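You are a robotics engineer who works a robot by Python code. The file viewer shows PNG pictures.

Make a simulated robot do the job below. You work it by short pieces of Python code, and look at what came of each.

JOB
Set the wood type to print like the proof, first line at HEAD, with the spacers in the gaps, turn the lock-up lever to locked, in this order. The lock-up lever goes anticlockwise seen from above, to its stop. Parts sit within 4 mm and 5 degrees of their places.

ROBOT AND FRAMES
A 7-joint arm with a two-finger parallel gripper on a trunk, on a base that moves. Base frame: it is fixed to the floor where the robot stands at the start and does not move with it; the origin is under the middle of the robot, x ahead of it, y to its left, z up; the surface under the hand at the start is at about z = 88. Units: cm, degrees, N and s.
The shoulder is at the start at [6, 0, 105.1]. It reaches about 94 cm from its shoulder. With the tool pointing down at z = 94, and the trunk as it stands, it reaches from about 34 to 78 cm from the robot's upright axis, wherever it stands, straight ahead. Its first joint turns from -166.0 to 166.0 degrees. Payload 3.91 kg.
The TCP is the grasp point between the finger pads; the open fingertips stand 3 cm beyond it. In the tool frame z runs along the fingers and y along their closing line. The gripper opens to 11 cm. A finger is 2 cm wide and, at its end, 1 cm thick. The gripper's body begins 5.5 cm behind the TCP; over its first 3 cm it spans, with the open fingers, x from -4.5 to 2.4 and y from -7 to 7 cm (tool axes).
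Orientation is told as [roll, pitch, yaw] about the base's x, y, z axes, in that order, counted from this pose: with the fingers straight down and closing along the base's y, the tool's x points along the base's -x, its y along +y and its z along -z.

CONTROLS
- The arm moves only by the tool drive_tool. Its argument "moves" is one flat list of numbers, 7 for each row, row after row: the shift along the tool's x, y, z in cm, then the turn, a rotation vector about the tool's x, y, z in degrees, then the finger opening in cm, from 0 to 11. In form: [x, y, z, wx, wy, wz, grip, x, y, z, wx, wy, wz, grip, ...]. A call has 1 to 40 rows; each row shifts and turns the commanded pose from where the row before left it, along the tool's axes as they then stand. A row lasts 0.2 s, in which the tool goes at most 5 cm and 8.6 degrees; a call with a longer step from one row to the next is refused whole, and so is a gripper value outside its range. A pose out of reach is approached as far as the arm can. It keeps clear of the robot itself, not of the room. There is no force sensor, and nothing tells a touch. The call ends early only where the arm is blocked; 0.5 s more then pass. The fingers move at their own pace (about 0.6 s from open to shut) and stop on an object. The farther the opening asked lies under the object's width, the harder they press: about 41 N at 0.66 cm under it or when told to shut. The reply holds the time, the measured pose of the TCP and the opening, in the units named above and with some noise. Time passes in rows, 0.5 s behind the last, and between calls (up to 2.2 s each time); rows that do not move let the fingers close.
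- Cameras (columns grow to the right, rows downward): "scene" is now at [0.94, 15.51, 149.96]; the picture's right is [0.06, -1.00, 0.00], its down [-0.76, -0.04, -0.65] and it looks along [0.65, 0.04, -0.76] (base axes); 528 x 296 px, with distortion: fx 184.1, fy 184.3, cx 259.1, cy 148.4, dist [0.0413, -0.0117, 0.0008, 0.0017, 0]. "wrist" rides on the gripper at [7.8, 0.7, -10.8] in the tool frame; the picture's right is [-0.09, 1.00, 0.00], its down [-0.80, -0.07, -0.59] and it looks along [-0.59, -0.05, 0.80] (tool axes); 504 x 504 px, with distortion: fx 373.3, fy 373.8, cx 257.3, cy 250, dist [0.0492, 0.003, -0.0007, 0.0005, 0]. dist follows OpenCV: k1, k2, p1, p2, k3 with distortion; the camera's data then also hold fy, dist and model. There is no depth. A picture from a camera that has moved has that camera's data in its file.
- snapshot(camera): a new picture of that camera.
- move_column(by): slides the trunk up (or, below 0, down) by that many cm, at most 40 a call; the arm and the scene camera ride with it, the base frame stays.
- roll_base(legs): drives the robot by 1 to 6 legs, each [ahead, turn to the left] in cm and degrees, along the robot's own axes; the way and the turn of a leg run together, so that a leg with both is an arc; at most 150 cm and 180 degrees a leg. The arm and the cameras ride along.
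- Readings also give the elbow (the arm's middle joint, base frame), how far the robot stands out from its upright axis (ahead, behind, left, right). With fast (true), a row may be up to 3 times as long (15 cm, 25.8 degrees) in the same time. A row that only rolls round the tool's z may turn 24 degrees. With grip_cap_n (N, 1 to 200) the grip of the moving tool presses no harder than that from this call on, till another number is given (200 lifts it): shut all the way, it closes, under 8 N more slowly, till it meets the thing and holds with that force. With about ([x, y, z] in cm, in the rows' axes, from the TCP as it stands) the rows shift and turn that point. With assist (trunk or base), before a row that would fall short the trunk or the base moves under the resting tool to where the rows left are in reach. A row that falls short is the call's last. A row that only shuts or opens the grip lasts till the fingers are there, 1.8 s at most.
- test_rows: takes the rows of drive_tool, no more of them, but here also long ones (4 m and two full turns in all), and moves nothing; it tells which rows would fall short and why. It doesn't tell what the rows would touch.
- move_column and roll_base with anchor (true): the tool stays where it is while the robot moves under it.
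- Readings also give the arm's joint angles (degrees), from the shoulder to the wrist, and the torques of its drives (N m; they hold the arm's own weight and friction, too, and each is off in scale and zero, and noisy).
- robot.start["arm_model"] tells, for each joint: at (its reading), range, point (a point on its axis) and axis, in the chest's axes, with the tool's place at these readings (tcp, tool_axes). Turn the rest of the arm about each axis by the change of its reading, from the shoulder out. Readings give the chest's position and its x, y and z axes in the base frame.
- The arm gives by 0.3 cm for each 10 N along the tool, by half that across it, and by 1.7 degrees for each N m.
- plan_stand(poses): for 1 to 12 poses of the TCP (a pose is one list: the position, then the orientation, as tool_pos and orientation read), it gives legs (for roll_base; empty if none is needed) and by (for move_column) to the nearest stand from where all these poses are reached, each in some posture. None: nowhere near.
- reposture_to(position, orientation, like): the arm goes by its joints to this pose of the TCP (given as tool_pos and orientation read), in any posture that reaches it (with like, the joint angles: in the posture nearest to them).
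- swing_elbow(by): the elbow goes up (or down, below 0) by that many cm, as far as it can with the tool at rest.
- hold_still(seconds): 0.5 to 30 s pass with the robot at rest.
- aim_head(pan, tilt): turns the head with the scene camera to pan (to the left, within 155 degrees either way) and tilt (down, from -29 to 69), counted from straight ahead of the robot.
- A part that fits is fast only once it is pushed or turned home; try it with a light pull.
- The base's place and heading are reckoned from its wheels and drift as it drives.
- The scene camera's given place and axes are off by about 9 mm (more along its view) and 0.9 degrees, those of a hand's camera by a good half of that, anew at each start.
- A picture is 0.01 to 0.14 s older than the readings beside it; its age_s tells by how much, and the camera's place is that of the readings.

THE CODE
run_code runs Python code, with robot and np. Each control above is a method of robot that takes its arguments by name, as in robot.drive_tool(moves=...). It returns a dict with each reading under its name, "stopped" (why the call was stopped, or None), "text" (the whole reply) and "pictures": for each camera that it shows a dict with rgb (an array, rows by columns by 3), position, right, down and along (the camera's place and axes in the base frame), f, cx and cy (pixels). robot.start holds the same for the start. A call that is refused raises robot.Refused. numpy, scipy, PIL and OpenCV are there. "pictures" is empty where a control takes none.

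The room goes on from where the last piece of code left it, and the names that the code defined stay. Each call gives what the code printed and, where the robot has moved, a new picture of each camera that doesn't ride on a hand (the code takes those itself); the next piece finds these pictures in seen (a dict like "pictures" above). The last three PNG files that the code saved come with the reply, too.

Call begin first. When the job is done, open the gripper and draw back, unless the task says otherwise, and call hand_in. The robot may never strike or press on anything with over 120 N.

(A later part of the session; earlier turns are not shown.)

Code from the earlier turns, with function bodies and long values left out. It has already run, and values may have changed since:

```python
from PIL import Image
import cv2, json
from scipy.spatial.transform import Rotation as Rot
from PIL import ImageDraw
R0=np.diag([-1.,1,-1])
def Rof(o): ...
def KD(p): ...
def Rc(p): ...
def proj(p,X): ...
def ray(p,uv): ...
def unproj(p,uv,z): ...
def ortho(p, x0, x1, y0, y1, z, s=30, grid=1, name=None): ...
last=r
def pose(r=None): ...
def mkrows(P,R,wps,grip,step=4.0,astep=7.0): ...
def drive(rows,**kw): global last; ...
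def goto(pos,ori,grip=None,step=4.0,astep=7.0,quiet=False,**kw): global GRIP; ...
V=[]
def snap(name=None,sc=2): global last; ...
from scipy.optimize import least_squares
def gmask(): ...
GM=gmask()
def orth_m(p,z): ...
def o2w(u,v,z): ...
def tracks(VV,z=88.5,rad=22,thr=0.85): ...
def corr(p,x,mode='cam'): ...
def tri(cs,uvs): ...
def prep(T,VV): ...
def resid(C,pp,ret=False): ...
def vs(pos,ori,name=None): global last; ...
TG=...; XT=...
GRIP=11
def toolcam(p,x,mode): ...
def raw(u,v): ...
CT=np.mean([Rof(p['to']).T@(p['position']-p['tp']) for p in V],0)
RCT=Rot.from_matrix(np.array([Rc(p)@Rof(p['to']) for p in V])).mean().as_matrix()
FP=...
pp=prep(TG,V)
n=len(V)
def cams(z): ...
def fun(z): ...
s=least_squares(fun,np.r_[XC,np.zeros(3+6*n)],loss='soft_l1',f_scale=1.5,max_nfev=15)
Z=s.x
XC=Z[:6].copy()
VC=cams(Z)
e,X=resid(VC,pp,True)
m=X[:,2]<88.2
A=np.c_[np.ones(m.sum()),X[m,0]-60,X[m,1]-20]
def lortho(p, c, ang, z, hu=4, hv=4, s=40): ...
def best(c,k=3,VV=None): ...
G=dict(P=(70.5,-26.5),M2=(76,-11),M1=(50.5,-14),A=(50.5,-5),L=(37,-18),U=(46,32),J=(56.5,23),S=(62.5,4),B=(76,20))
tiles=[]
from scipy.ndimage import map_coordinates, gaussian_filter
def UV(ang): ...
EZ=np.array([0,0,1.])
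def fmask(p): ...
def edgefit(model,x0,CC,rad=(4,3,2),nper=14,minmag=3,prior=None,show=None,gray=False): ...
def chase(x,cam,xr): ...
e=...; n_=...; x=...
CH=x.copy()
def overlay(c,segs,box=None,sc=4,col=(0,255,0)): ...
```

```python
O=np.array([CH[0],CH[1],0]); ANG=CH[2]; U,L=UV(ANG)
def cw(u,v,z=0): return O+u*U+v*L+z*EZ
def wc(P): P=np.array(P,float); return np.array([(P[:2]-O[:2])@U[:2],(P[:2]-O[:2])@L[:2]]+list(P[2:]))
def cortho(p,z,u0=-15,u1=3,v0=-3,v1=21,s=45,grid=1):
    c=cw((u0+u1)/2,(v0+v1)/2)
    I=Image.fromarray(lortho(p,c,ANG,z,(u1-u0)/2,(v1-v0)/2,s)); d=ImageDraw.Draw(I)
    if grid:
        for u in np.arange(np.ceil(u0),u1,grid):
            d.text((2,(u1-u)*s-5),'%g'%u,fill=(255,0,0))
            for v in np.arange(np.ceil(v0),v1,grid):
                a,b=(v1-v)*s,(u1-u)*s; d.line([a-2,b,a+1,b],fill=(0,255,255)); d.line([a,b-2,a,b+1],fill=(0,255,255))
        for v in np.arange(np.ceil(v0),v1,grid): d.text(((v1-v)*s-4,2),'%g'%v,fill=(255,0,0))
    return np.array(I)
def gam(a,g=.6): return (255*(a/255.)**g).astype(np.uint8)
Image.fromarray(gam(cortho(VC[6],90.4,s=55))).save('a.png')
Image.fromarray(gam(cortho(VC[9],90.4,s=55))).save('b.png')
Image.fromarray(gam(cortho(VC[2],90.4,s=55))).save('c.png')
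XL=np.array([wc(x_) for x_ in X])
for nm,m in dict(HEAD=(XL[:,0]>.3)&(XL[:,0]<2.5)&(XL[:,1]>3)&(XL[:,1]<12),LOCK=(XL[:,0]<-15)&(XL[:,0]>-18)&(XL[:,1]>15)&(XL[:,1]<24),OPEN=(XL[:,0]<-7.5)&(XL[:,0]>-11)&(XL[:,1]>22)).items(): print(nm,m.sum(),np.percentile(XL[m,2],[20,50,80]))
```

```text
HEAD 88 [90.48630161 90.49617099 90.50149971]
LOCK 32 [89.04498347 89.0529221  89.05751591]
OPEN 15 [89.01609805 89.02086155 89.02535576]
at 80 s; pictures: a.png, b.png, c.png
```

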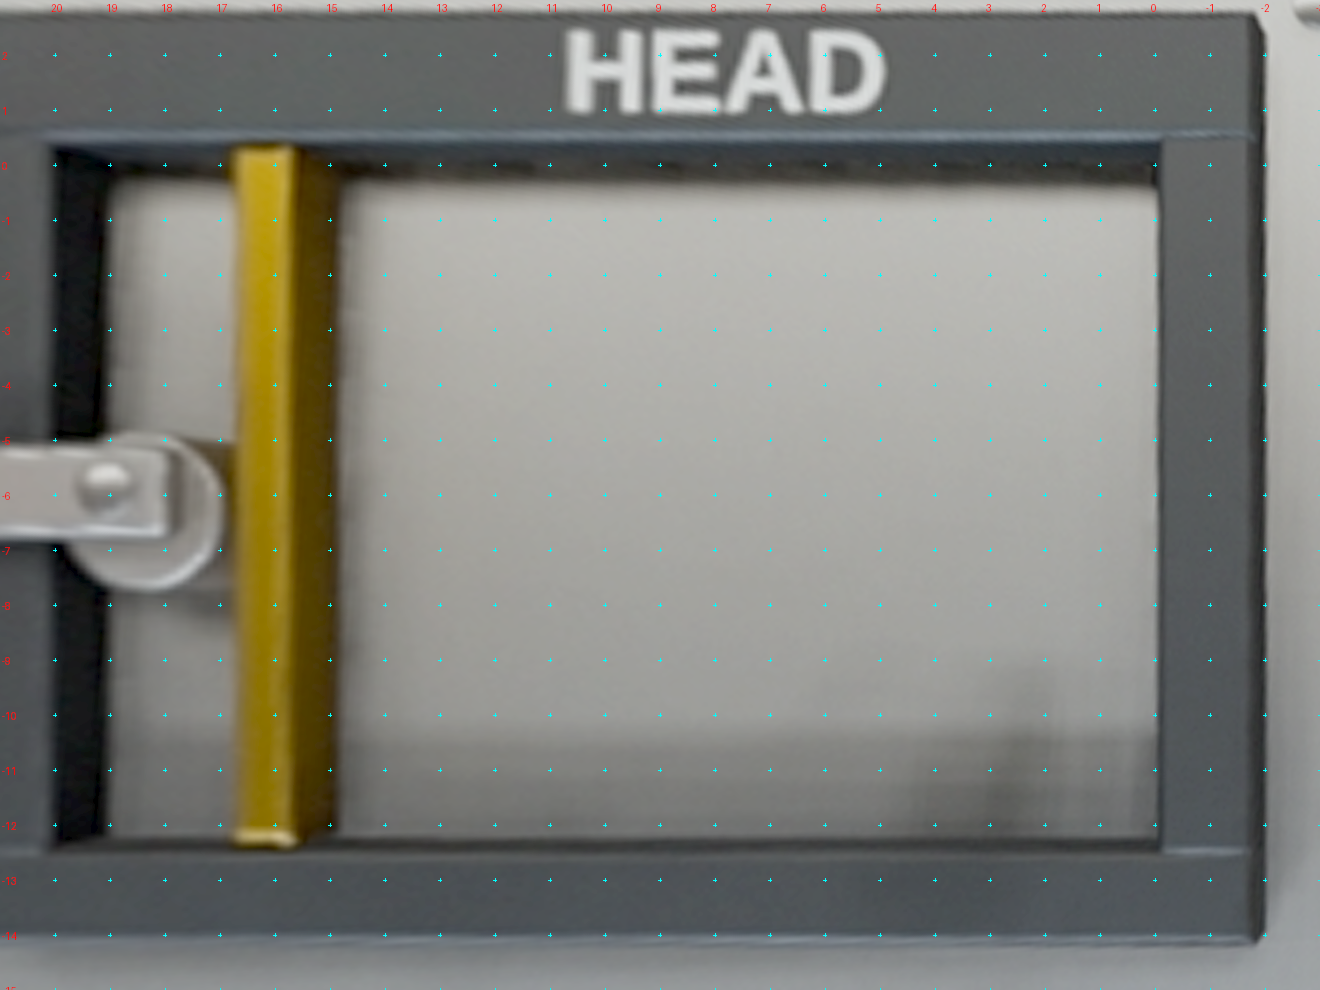

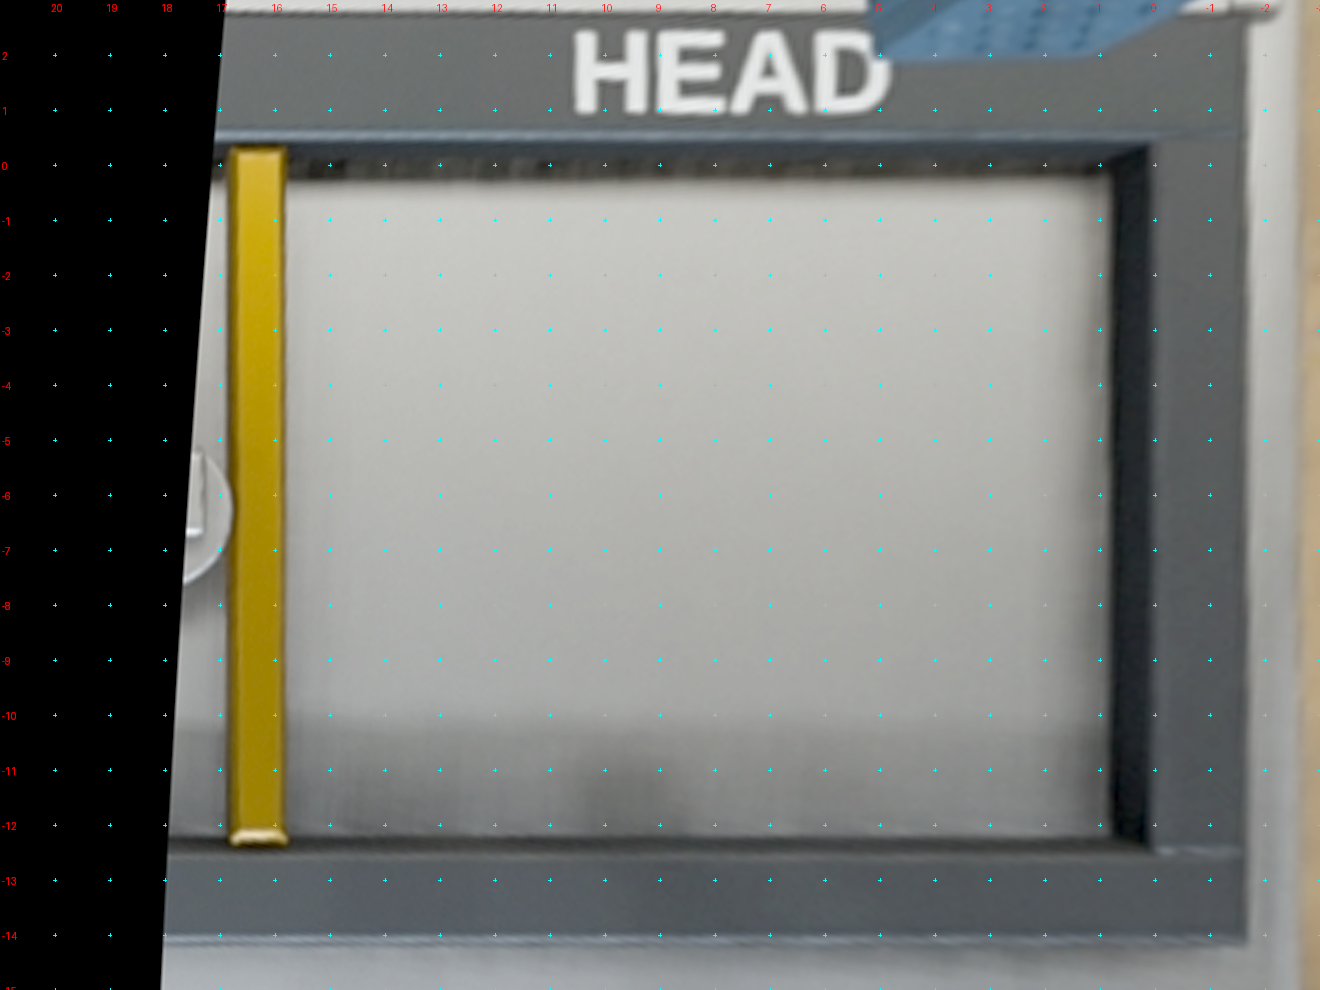

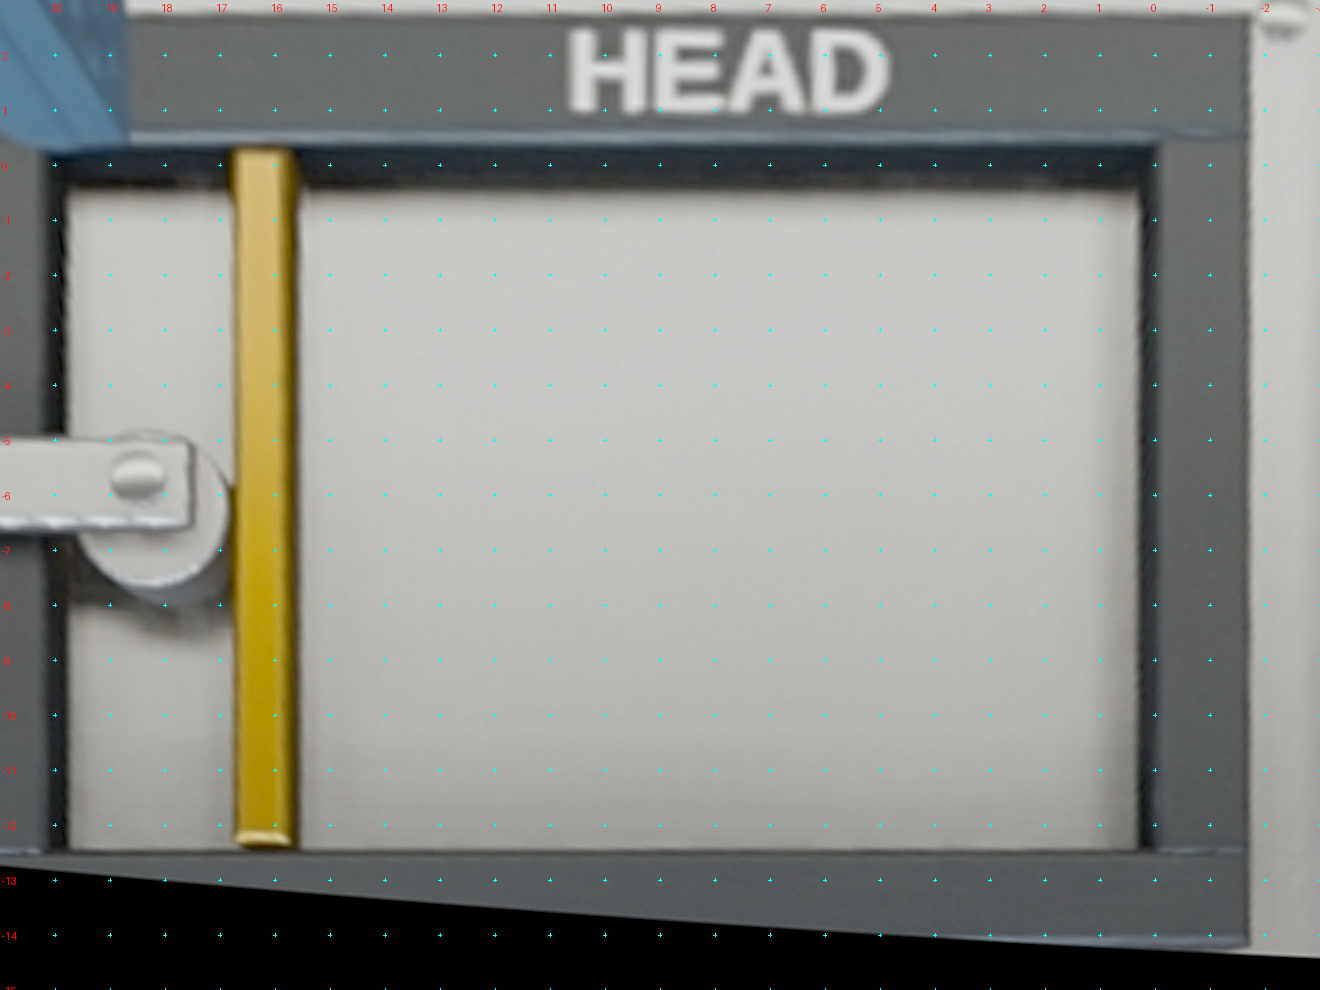

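```python
O=cw(0.47,-0.02); DD=12.92; WW=15.8; ZB=89.03; ZF=90.45; ZT=87.89
def vc(pos,ori,name=None):
    p=vs(pos,ori,name); c=corr(p,XC); VC.append(c); return c
i0=len(V)
vc([60,4,100],[0,0,-7]); vc([62,2,100],[0,0,60]); vc([63,7,100],[0,0,-90],'a.png')
vc([70,20,104],[0,0,-20],'b.png'); vc([70,22,104],[0,0,-50]); vc([69,16,104],[0,0,20],'c.png')
print(i0,len(V),len(VC))
```

```text
at [60.17, 3.99, 99.88] [-0.1, 0.1, -7.3] w 10.98 j [6.0, 19.1, -4.0, 110.6, 1.6, 50.4, -8.5]
view 23
at [62.0, 1.98, 100.05] [0.2, 0.2, 60.3] w 10.98 j [18.1, 22.1, 8.8, 105.9, -4.3, 52.5, -72.4]
view 24
at [63.06, 7.04, 100.02] [0.3, 0.0, -89.9] w 10.98 j [-11.3, 22.6, -20.0, 106.4, 9.6, 52.3, 71.9]
view 25
at [70.1, 20.01, 103.98] [0.0, 0.3, -20.0] w 10.98 j [-12.0, 28.0, -2.8, 88.9, 1.6, 63.3, 23.9]
view 26
at [69.9, 22.01, 103.97] [-0.2, 0.0, -50.2] w 10.98 j [-18.5, 28.3, -8.8, 88.6, 4.5, 63.7, 54.0]
view 27
at [69.16, 15.97, 104.08] [-0.1, -0.1, 20.2] w 10.98 j [-2.5, 26.2, 4.7, 91.8, -2.5, 61.9, -17.2]
view 28
23 29 29
at 98 s; pictures: scene, a.png, b.png, c.png
```

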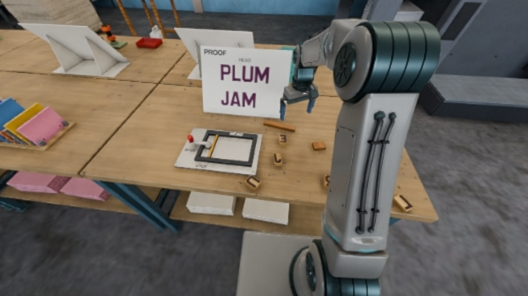

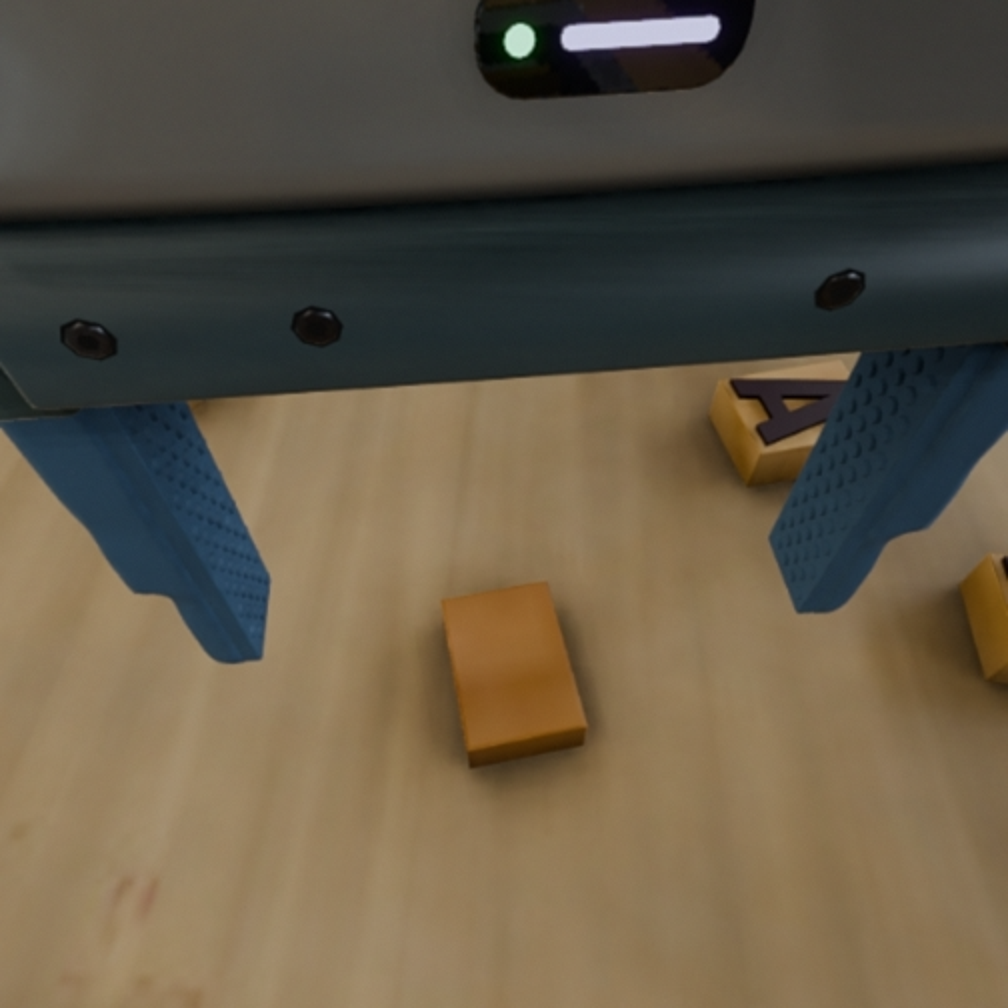

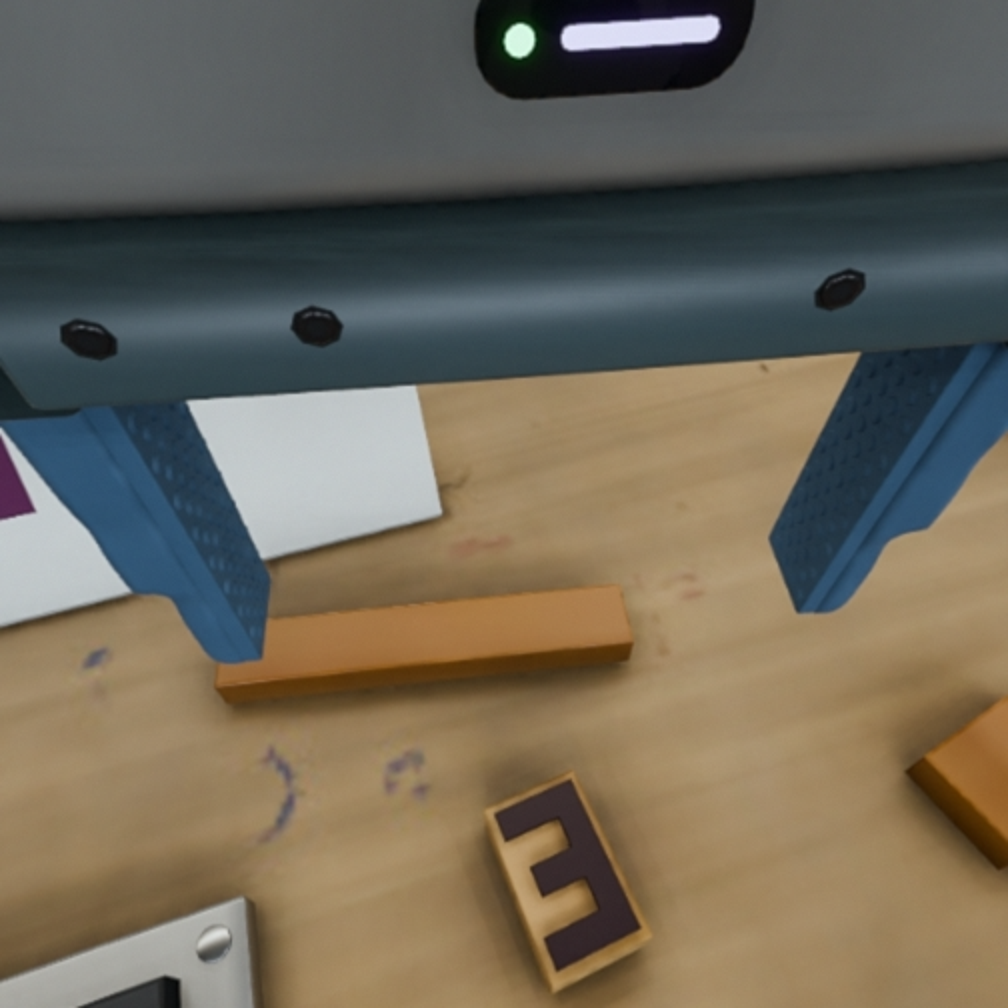

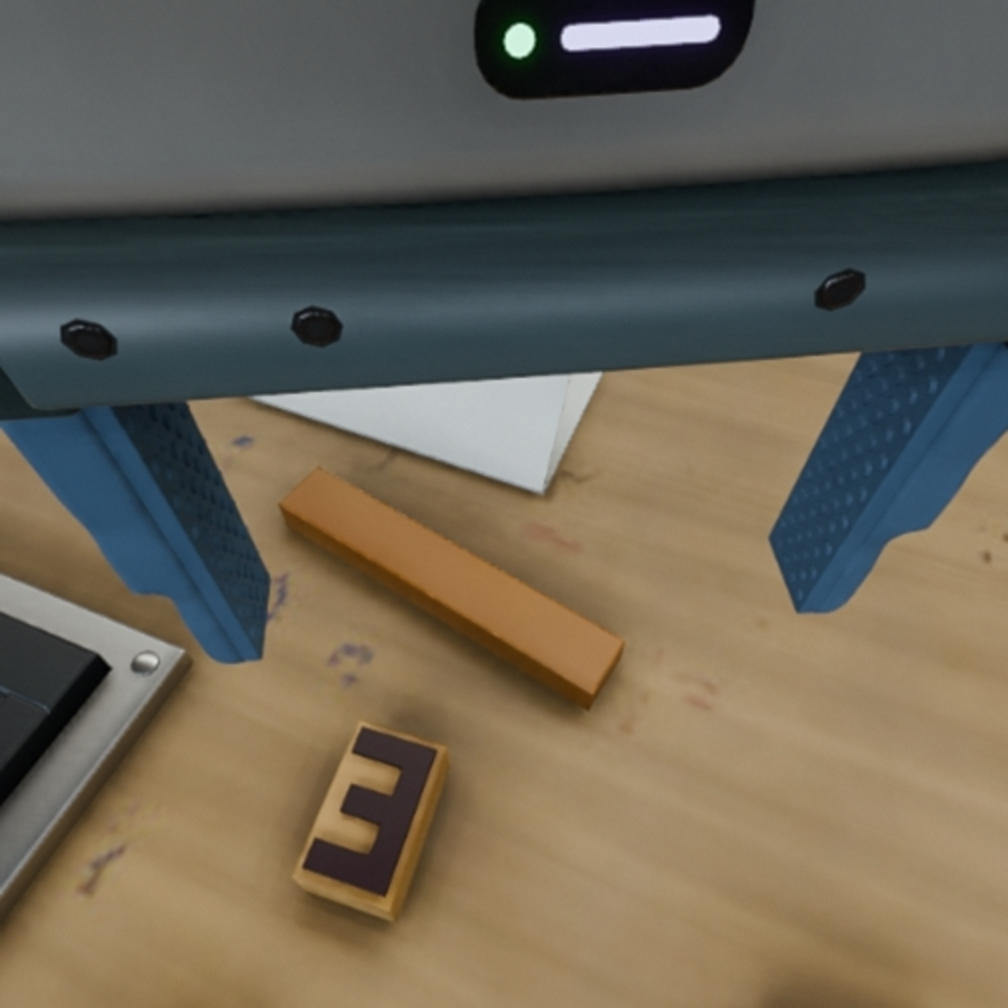

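```python
def box(x,cam,xr,zb=None,sides=True):
    # x: cx,cy,ang(top heading),h,w,ztop,zbottom
    xr=x if xr is None else xr
    def cs(x):
        U,L=UV(x[2]); c=np.array([x[0],x[1],0.]); return [c+a*x[3]/2*U+b*x[4]/2*L for a,b in((1,1),(1,-1),(-1,-1),(-1,1))]
    C=cs(x); Cr=cs(xr); cr=np.mean(Cr,0); S=[]; vis=[]
    for i in range(4):
        S.append(('t',C[i]+x[5]*EZ,C[(i+1)%4]+x[5]*EZ))
        m=(Cr[i]+Cr[(i+1)%4])/2; nn=(m-cr)/np.linalg.norm(m-cr); vis.append((cam-m)@nn)
    if sides:
        for i in range(4):
            if vis[i]>3: S.append(('b',C[i]+x[6]*EZ,C[(i+1)%4]+x[6]*EZ))
            if (vis[i]>0)!=(vis[i-1]>0) and max(vis[i],vis[i-1])>3: S.append(('v',C[i]+x[6]*EZ,C[i]+x[5]*EZ))
    return S
def frompx(k,pts,top):
    P=np.array([[G[k][0]+(200-v)/40,G[k][1]+(200-u)/40] for u,v in pts]); c=P.mean(0)
    t=(P[top]+P[(top+1)%4])/2-c; return [c[0],c[1],np.degrees(np.arctan2(t[1],t[0]))]
PC={}
PC['P']=frompx('P',[(167,15),(298,65),(226,250),(96,200)],2)+[5,3.5,90.0,ZT]
PC['M2']=frompx('M2',[(194,32),(337,156),(203,305),(62,182)],0)+[5,4.8,90.0,ZT]
PC['M1']=frompx('M1',[(97,90),(288,68),(311,267),(120,289)],2)+[5,4.8,90.0,ZT]
PC['A']=frompx('A',[(86,91),(245,73),(266,272),(107,290)],2)+[5,4,90.0,ZT]
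PC['L']=frompx('L',[(67,122),(185,74),(262,259),(144,308)],0)+[5,3.2,90.0,ZT]
PC['U']=frompx('U',[(112,101),(270,226),(177,348),(19,222)],1)+[5,3.8,90.0,ZT]
PC['J']=frompx('J',[(118,124),(236,119),(246,320),(128,325)],0)+[5,3.0,90.0,ZT]
def fl(u,v): return [503-((u+.5)/2-.5),503-((v+.5)/2-.5)]
P4=unproj(VC[25],[fl(442,601),fl(547,582),fl(587,727),fl(468,752)],89.7); print(P4)
t=P4[:2].mean(0)-P4.mean(0); PC['S']=list(P4.mean(0)[:2])+[np.degrees(np.arctan2(t[1],t[0])),5,3.5,89.7,ZT]
P4=unproj(VC[28],[fl(319,466),fl(624,644),fl(593,697),fl(278,507)],89.7); print(P4)
t=P4[0]-P4[1]+P4[3]-P4[2]; PC['B']=list(P4.mean(0)[:2])+[np.degrees(np.arctan2(t[1],t[0]))-90,2.4,np.linalg.norm(t)/2,89.7,ZT]
tiles=[]
for k in PC:
    b=[i for i in best(PC[k],8) if i>0]
    if k=='B': b=[26,27,28,17,1]
    if k=='P': b=[19,20]
    x,e,n_=edgefit(box,PC[k],[VC[i] for i in b],rad=(3,2,1.5),nper=10,prior=[1,1,5,.5,.5,.3,.01])
    print(k,b,x.round(2),round(e,2),n_); PC[k]=x
    tiles.append(overlay(VC[b[0]],box(x,VC[b[0]]['position'],None),440,4 if k!='B' else 2))
Image.fromarray(np.vstack([np.hstack(tiles[i:i+3]) for i in(0,3,6)])).save('a.png')
```

```text
[[65.13682783  2.92644433 89.7       ]
 [61.63733023  2.55816873 89.7       ]
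 [61.14551039  7.50861272 89.7       ]
 [64.63801341  7.89928083 89.7       ]]
[[79.85262874 27.70947296 89.7       ]
 [74.6495463  13.27836677 89.7       ]
 [72.31445372 14.02883092 89.7       ]
 [77.29274297 28.4972463  89.7       ]]
P [19, 20] [ 72.22 -26.62 159.58   5.07   3.31  89.86  87.9 ] 0.14 88
M2 [19] [ 76.86 -11.01 -41.82   5.05   4.63  89.8   87.89] 0.17 54
M1 [21] [  51.16  -14.28 -173.16    5.22    4.43   89.51   87.89] 0.15 69
A [18, 21] [  50.93   -4.43 -173.69    5.05    3.98   90.03   87.89] 0.13 104
L [22] [ 37.21 -17.04  21.67   5.06   2.99  90.    87.89] 0.25 53
U [16, 12, 8] [  45.32   33.39 -130.41    5.      3.82   89.61   87.89] 0.38 136
J [15, 10, 1, 14] [55.92 23.46  2.87  5.06  2.98 89.96 87.89] 0.23 222
S [25, 23, 24, 18, 1] [ 63.17   5.19 -84.24   5.04   3.51  89.75  88.17] 0.41 217
B [26, 27, 28, 17, 1] [ 75.95  20.97 -19.56   2.49  15.27  89.75  87.88] 0.33 239
at 98 s; pictures: a.png
```

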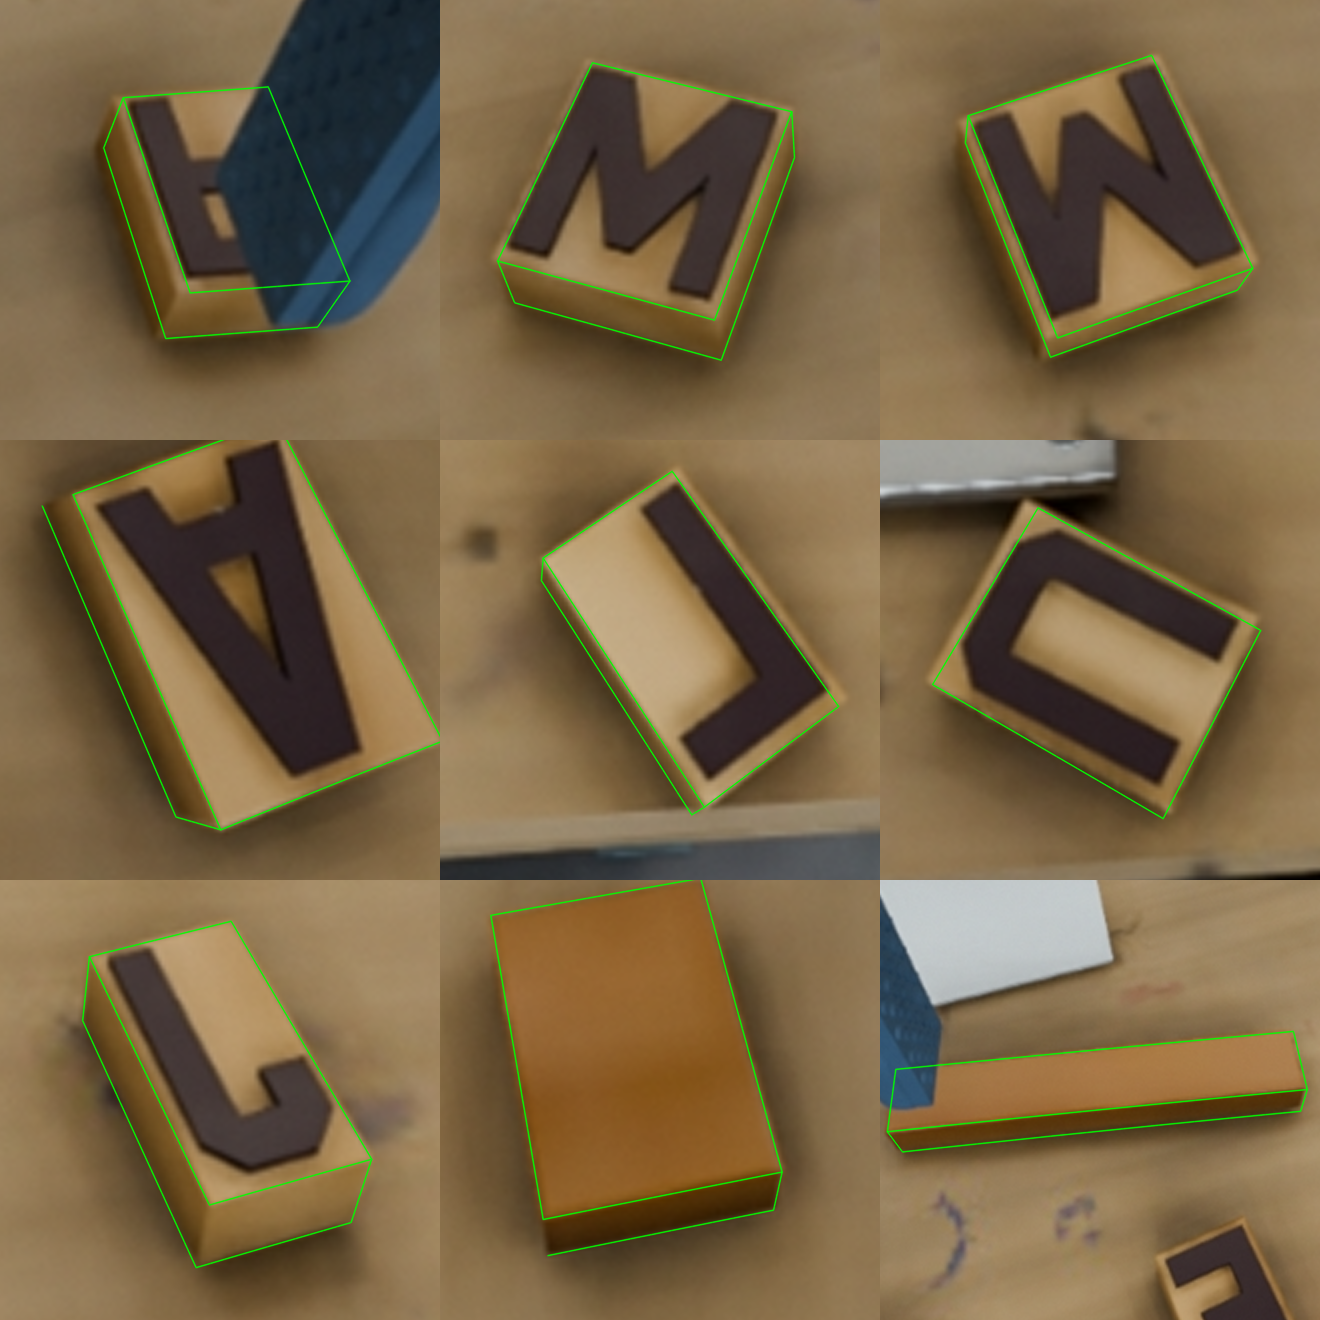

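```python
from scipy.ndimage import label
WID=dict(P=3.5,L=3.2,U=3.8,M1=4.8,M2=4.8,J=3.0,A=4.0,S=3.5,B=15.3)
def letter(p,g,z,w,dbg=None,s=50,mg=0.8):
    hu,hv=2.5+mg,w/2+mg
    im=lortho(p,g[:2],g[2],z,hu,hv,s).astype(float); hu=im.shape[0]/2/s; hv=im.shape[1]/2/s
    r,gr,b=im[...,0],im[...,1],im[...,2]
    # ink: dark and red>=green~blue
    wood=np.percentile(r,80); ink=np.percentile(r[(r>b)&(r>gr)],8)
    m=(r<ink+0.42*(wood-ink))&(r>b-3)&((gr-b)<0.22*r+2)&(r>gr+3)
    m=cv2.morphologyEx(m.astype(np.uint8),cv2.MORPH_OPEN,np.ones((7,7)))
    lb,n=label(m); 
    sc=[(lb[int(mg*s)+10:-int(mg*s)-10,int(mg*s)+10:-int(mg*s)-10]==i).sum() for i in range(1,n+1)]
    m=lb==(1+np.argmax(sc))
    ii,jj=np.nonzero(m); P=np.c_[hu-(ii+.5)/s,hv-(jj+.5)/s]
    bst=None
    for a in np.arange(-8,8.01,.2):
        c,s_=np.cos(np.radians(a)),np.sin(np.radians(a)); Q=P@np.array([[c,-s_],[s_,c]])
        lo,hi=np.percentile(Q,[.4,99.6],axis=0); ar=np.prod(hi-lo)
        if bst is None or ar<bst[0]: bst=(ar,a,lo,hi)
    ar,a,lo,hi=bst; U_,L_=UV(g[2]+a); c=(lo+hi)/2
    ctr=np.array(g[:2])+c[0]*U_[:2]+c[1]*L_[:2]
    if dbg is not None:
        v=im.astype(np.uint8).copy(); cn,_=cv2.findContours(m.astype(np.uint8),cv2.RETR_LIST,cv2.CHAIN_APPROX_NONE); cv2.drawContours(v,cn,-1,(0,255,0),1)
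        ca,sa=np.cos(np.radians(a)),np.sin(np.radians(a))
        Q=np.array([[c[0]+i*2.5,c[1]+j*w/2] for i,j in((1,1),(1,-1),(-1,-1),(-1,1))])@np.array([[ca,sa],[-sa,ca]])
        cv2.polylines(v,[np.round(np.c_[(hv-Q[:,1])*s-.5,(hu-Q[:,0])*s-.5]*16).astype(np.int32)],True,(255,0,0),1,cv2.LINE_AA,4)
        dbg.append(v)
    return np.r_[ctr,g[2]+a,hi-lo]
def mosaic(ts,name,n=4):
    H=max(t.shape[0] for t in ts);W=max(t.shape[1] for t in ts)
    ts=[np.pad(t,((0,H-t.shape[0]),(0,W-t.shape[1]),(0,0))) for t in ts]
    n=min(n,len(ts))
    while len(ts)%n: ts.append(np.zeros_like(ts[0]))
    Image.fromarray(np.vstack([np.hstack(ts[i:i+n]) for i in range(0,len(ts),n)])).save(name)
dbg=[]
for k,vv in dict(U=[16,12,8,10],J=[17,15,10,1],A=[18,21],P=[20],L=[22],M1=[21,22],M2=[19,20]).items():
    for i in vv:
        x=letter(VC[i],PC[k],90.1,WID[k],dbg); d=(VC[i]['position']-[x[0],x[1],90.1]); print(k,i,x.round(2),(d[:2]/d[2]).round(2))
mosaic(dbg,'a.png')
```

```text
U 16 [  45.46   33.43 -128.41    4.39    3.23] [-0.15 -0.05]
U 12 [  45.4    33.43 -128.21    4.38    3.21] [0.26 0.26]
U 8 [  45.43   33.42 -128.01    4.38    3.23] [0.21 0.51]
U 10 [  45.39   33.43 -128.41    4.45    3.27] [0.58 0.15]
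J 17 [55.93 23.47  3.87  4.39  2.35] [0.02 0.02]
J 15 [55.98 23.44  4.27  4.49  2.43] [-0.58  0.38]
J 10 [55.89 23.48  5.07  4.42  2.37] [0.22 0.49]
J 1 [55.94 23.49  4.27  4.41  2.37] [-0.21 -0.03]
A 18 [  50.93   -4.48 -173.69    4.4     3.16] [0.05 0.38]
A 21 [  51.     -4.42 -173.69    4.4     3.15] [-0.32 -0.1 ]
P 20 [ 72.28 -26.45 159.18   4.45   3.04] [-0.55  0.35]
L 22 [ 37.28 -17.18  21.07   4.46   2.58] [-0.14  0.15]
M1 21 [  51.07  -14.15 -173.16    4.38    4.22] [-0.32  0.22]
M1 22 [  51.11  -14.19 -172.76    4.44    4.24] [-0.63  0.04]
M2 19 [ 76.88 -11.01 -41.82   4.4    4.26] [-0.6   0.11]
M2 20 [ 76.92 -10.95 -41.02   4.4    4.3 ] [-0.72 -0.22]
at 98 s; pictures: a.png
```

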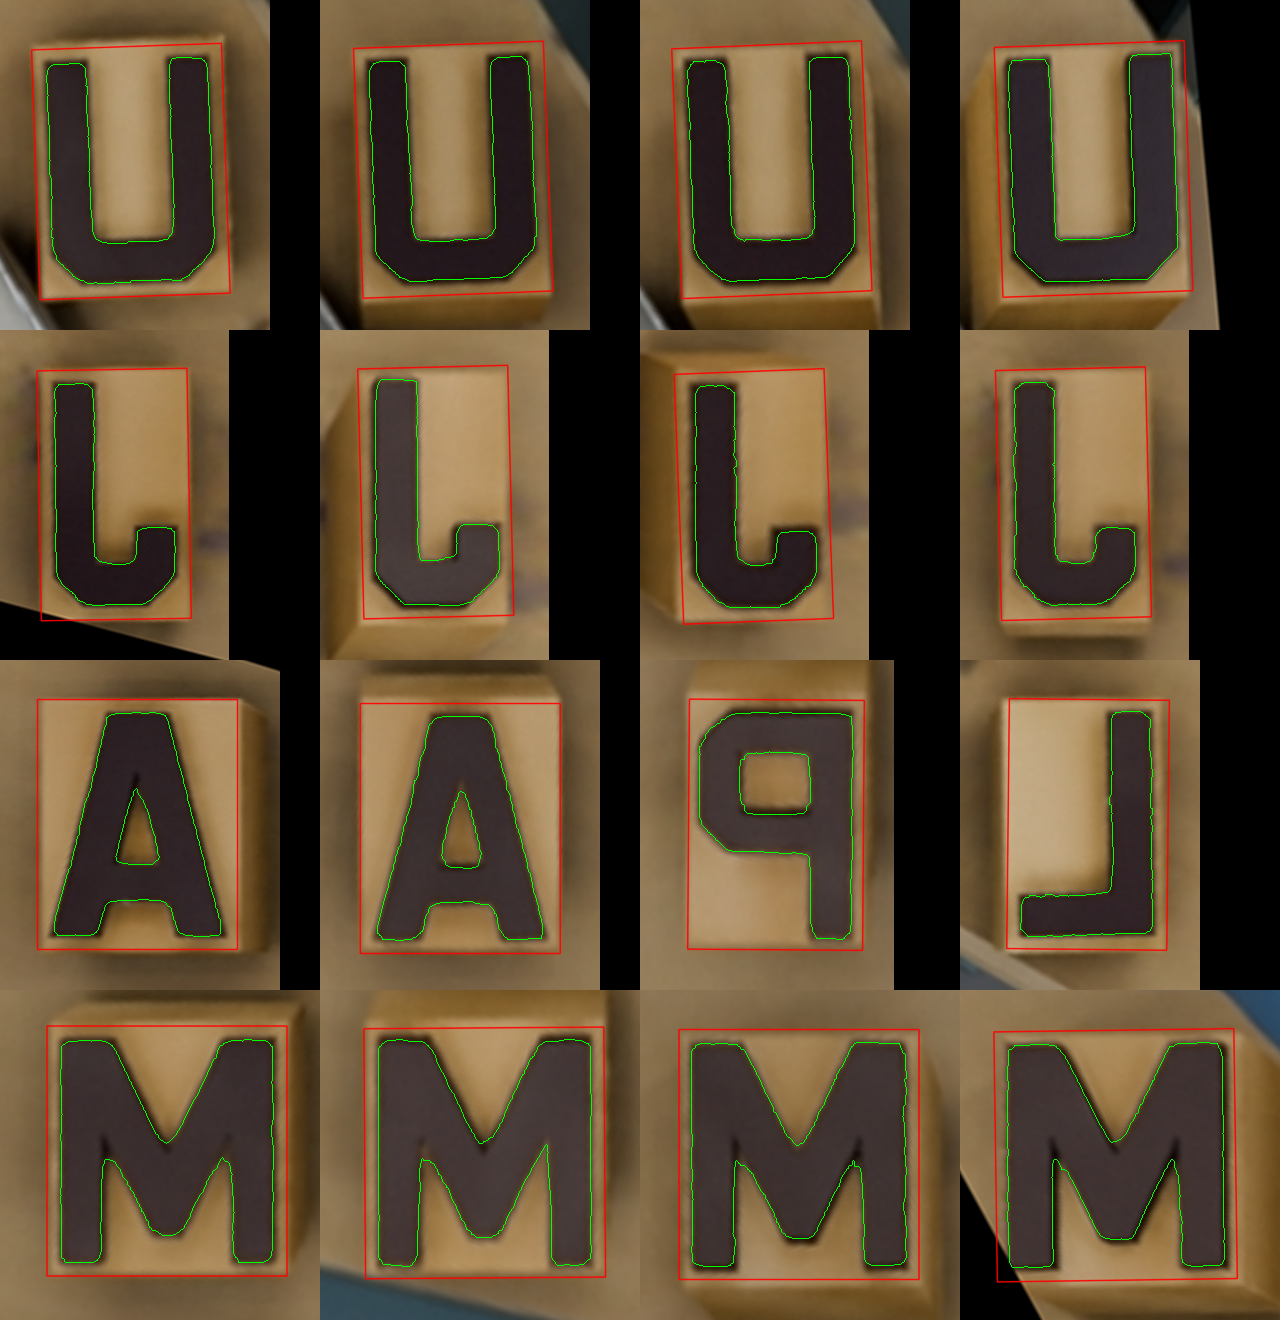

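```python
WID['P']=3.6
PC['P'][:3]=[72.24,-26.43,159.3]; PC['L'][:3]=[37.27,-17.17,21.3]; PC['U'][:3]=[45.44,33.44,-128.2]; PC['J'][:3]=[55.93,23.49,3.7]
PC['A'][:3]=[50.95,-4.44,-173.7]; PC['M1'][:3]=[51.05,-14.16,-173]; PC['M2'][:3]=[76.84,-11,-41.5]
ZL=2.3
def wrap(a): return (a+180)%360-180
def tool_from_cam(p):
    R=Rc(p).T@RCT; return p['position']-R@CT,R
def est():
    # mean of the two noisy readings of the tool pose
    global last
    last=robot.hold_still(seconds=0.5)
    p=snap_q(); P1,R1=tool_from_cam(p); P0,R0_=pose()
    R=Rot.from_matrix(np.array([R1,R0_])).mean().as_matrix()
    return (P0+P1)/2,R,p
def snap_q():
    r=robot.snapshot(camera='wrist'); p=dict(r['pictures']['wrist'])
    p['tp']=np.array(last['tool_pos']); p['to']=np.array(last['orientation']); p['w']=last['width']; return p
def ori_of(R): return Rot.from_matrix(R@R0).as_euler('xyz',degrees=True)
def camat(p,P,R):
    q=dict(p); M=RCT@R.T; q['position']=P+R@CT; q['right'],q['down'],q['along']=M; q=corr(q,XC); q['P']=P; q['R']=R; return q
def look(name=None):
    P,R,p=est(); c=camat(p,P,R)
    if name: Image.fromarray(p['rgb'][::-1,::-1]).resize((1008,1008),Image.BICUBIC).save(name)
    return c
def fine(pos,ori,tol=0.06,atol=0.2,n=4,step=2.0,name=None):
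    pos=np.array(pos,float); Rt=Rof(ori)
    for i in range(n+1):
        c=look(name); e=pos-c['P']; ea=Rot.from_matrix(Rt@c['R'].T).as_rotvec(degrees=True)
        if (np.abs(e).max()<tol and np.abs(ea).max()<atol) or i==n: break
        if not drive(mkrows(c['P'],c['R'],[(pos,Rt)],GRIP,step,6)): raise RuntimeError('stopped')
    print('fine',i,'P',c['P'].round(2),'err',e.round(2),ea.round(2),'w',last['width'])
    return c
goto([66,0,104],[0,0,-30])
goto([72.24,-26.43,101],[0,0,-110.7],grip=7.5)
c=fine([72.24,-26.43,97],[0,0,-110.7],name='a.png')
dbg=[]; x=letter(c,PC['P'],ZT+ZL,WID['P'],dbg); print(x.round(2)); mosaic(dbg,'b.png'); print(last['text'])
```

```text
at [65.86, -0.03, 103.97] [0.3, 0.3, -30.0] w 10.98 j [5.9, 25.2, -8.4, 93.7, 4.5, 61.5, 9.4]
at [72.56, -26.29, 100.72] [0.1, 0.1, -110.6] w 7.45 j [24.2, 60.5, -23.8, 37.1, 20.7, 84.9, 67.3]
fine 4 P [ 72.11 -26.3   97.06] err [ 0.13 -0.13 -0.06] [ 0.07  0.17 -0.25] w 7.45
Traceback (most recent call last):
  File "code20", line 37, in <module>
    dbg=[]; x=letter(c,PC['P'],ZT+ZL,WID['P'],dbg); print(x.round(2)); mosaic(dbg,'b.png'); print(last['text'])
              ~~~~~~^^^^^^^^^^^^^^^^^^^^^^^^^^^^^^
  File "code19", line 14, in letter
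    m=lb==(1+np.argmax(sc))
             ~~~~~~~~~^^^^
ValueError: attempt to get argmax of an empty sequence
at 108 s; pictures: scene, a.png
```

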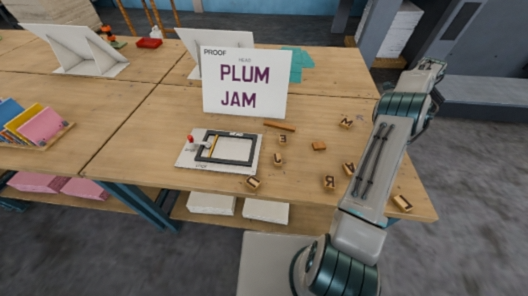

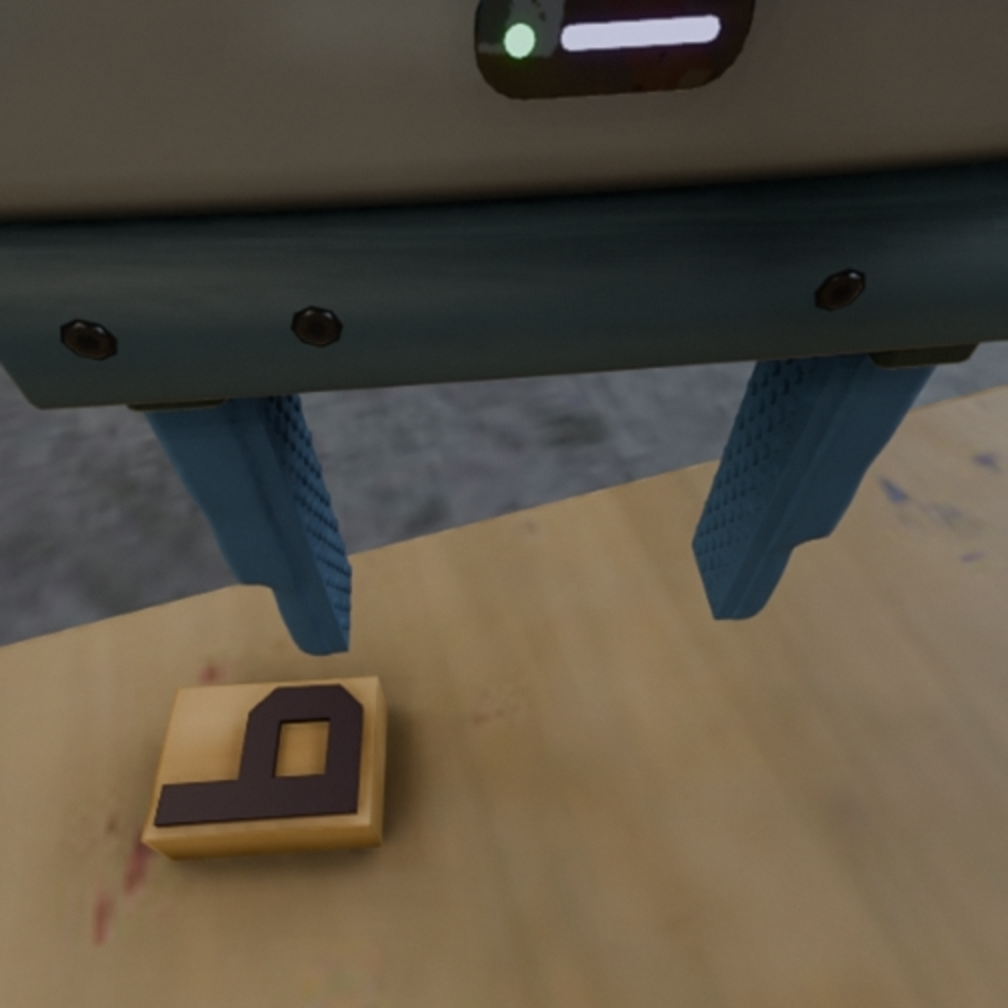

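```python
print(last['text']); print(c['position'],c['P'],ori_of(c['R']))
print(unproj(c,[fl(265,750)],90.2))
a=[ortho(q,58,88,-38,-12,ZT,s=22,grid=2) for q in (VC[20],c)]
Image.fromarray(np.hstack(a)).save('a.png')
```

```text
t: 108.5
tool_pos: [72.08, -26.37, 97.04]
orientation: [0.2, 0.0, -110.5]
width: 7.45
joint angles: [23.4, 60.6, -23.4, 43.4, 20.8, 78.8, 66.0]
joint torques: [0.93, -26.02, -2.33, -8.13, -0.04, -0.1, -0.05]
elbow: [45.85, -2.93, 120.89]
trunk travel left (down, up): [-49.6, 11.4]
robot x, y, heading: [10.26, 15.83, -5.1]
stands out: [71.3, 25.0, 25.8, 42.0]
chest position: [10.27, 15.65, 105.07]
chest axes: [[0.9963, -0.0858, -0.0001], [0.0858, 0.9963, 0.0001], [0.0001, -0.0001, 1.0]]
head pan, tilt: [5.0, 50.1]
[ 76.16691196 -19.21056485 108.10785076] [ 72.10953767 -26.30106978  97.06223588] [ 1.85366851e-01 -9.30779387e-03 -1.10454907e+02]
[[ 78.62240923 -27.28864498  90.2       ]]
at 108 s; pictures: a.png
```

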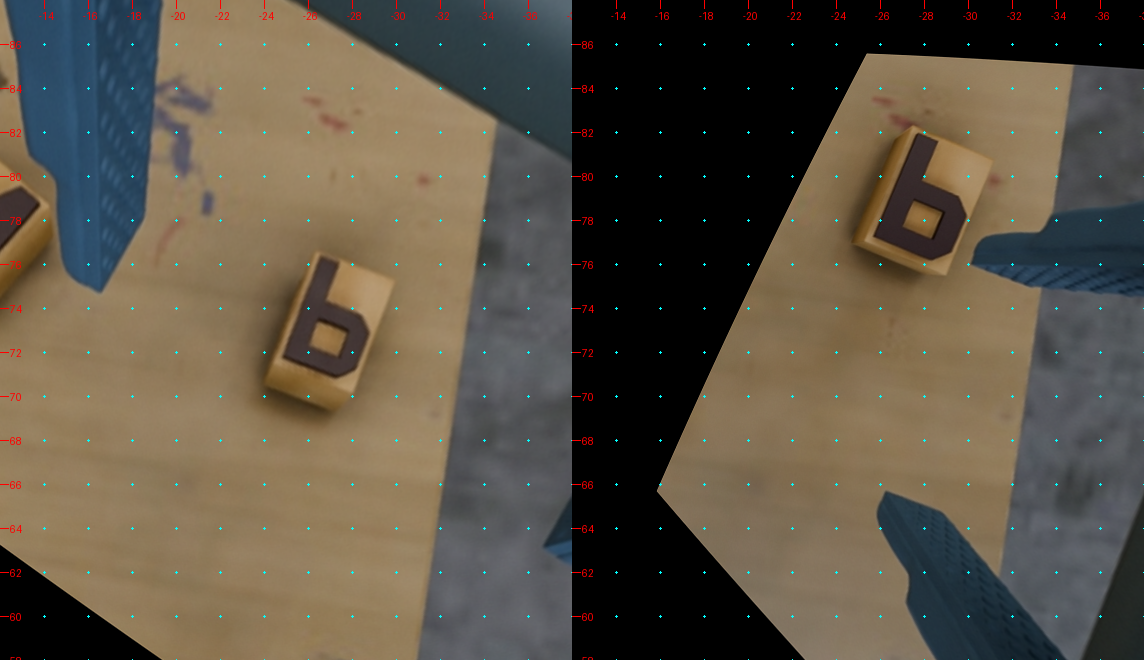

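```python
dbg=[]; PC['P'][:3]=letter(c,[78.6,-27.3,159.3],ZT+ZL,WID['P'],dbg)[:3]; print(PC['P'])
goto([70,-24,103],[0,0,-110.7])
goto([69,-20,106],[0,0,-30],grip=11)
c=look('a.png')
for k in('P','M2'): print(k,letter(c,PC[k],ZT+ZL,WID[k],dbg).round(2))
goto([45,-22,108],[0,0,-30])
q=robot.snapshot(camera='scene')['pictures']['scene']
Image.fromarray(q['rgb']).crop((160,90,440,230)).resize((1400,700),Image.BICUBIC).save('s.png')
```

```text
[ 78.59497518 -27.2921003  157.3          5.07088321   3.30564367
  89.85737487  87.89603763]
at [70.06, -24.04, 103.01] [-0.2, -0.1, -110.9] w 7.45 j [20.6, 51.7, -24.6, 51.3, 19.1, 80.3, 66.2]
at [68.9, -19.98, 105.96] [-0.1, 0.0, -29.9] w 10.96 j [23.1, 42.6, -10.8, 60.9, 7.4, 77.2, -7.8]
P [ 78.7  -27.29 157.9    4.46   3.05]
M2 [ 76.93 -10.89 -41.5    4.4    4.26]
at [45.16, -21.89, 108.05] [0.0, -0.1, -30.1] w 10.96 j [34.4, 16.1, -15.4, 100.6, 4.8, 63.8, -26.2]
at 114 s; pictures: scene, a.png, s.png
```

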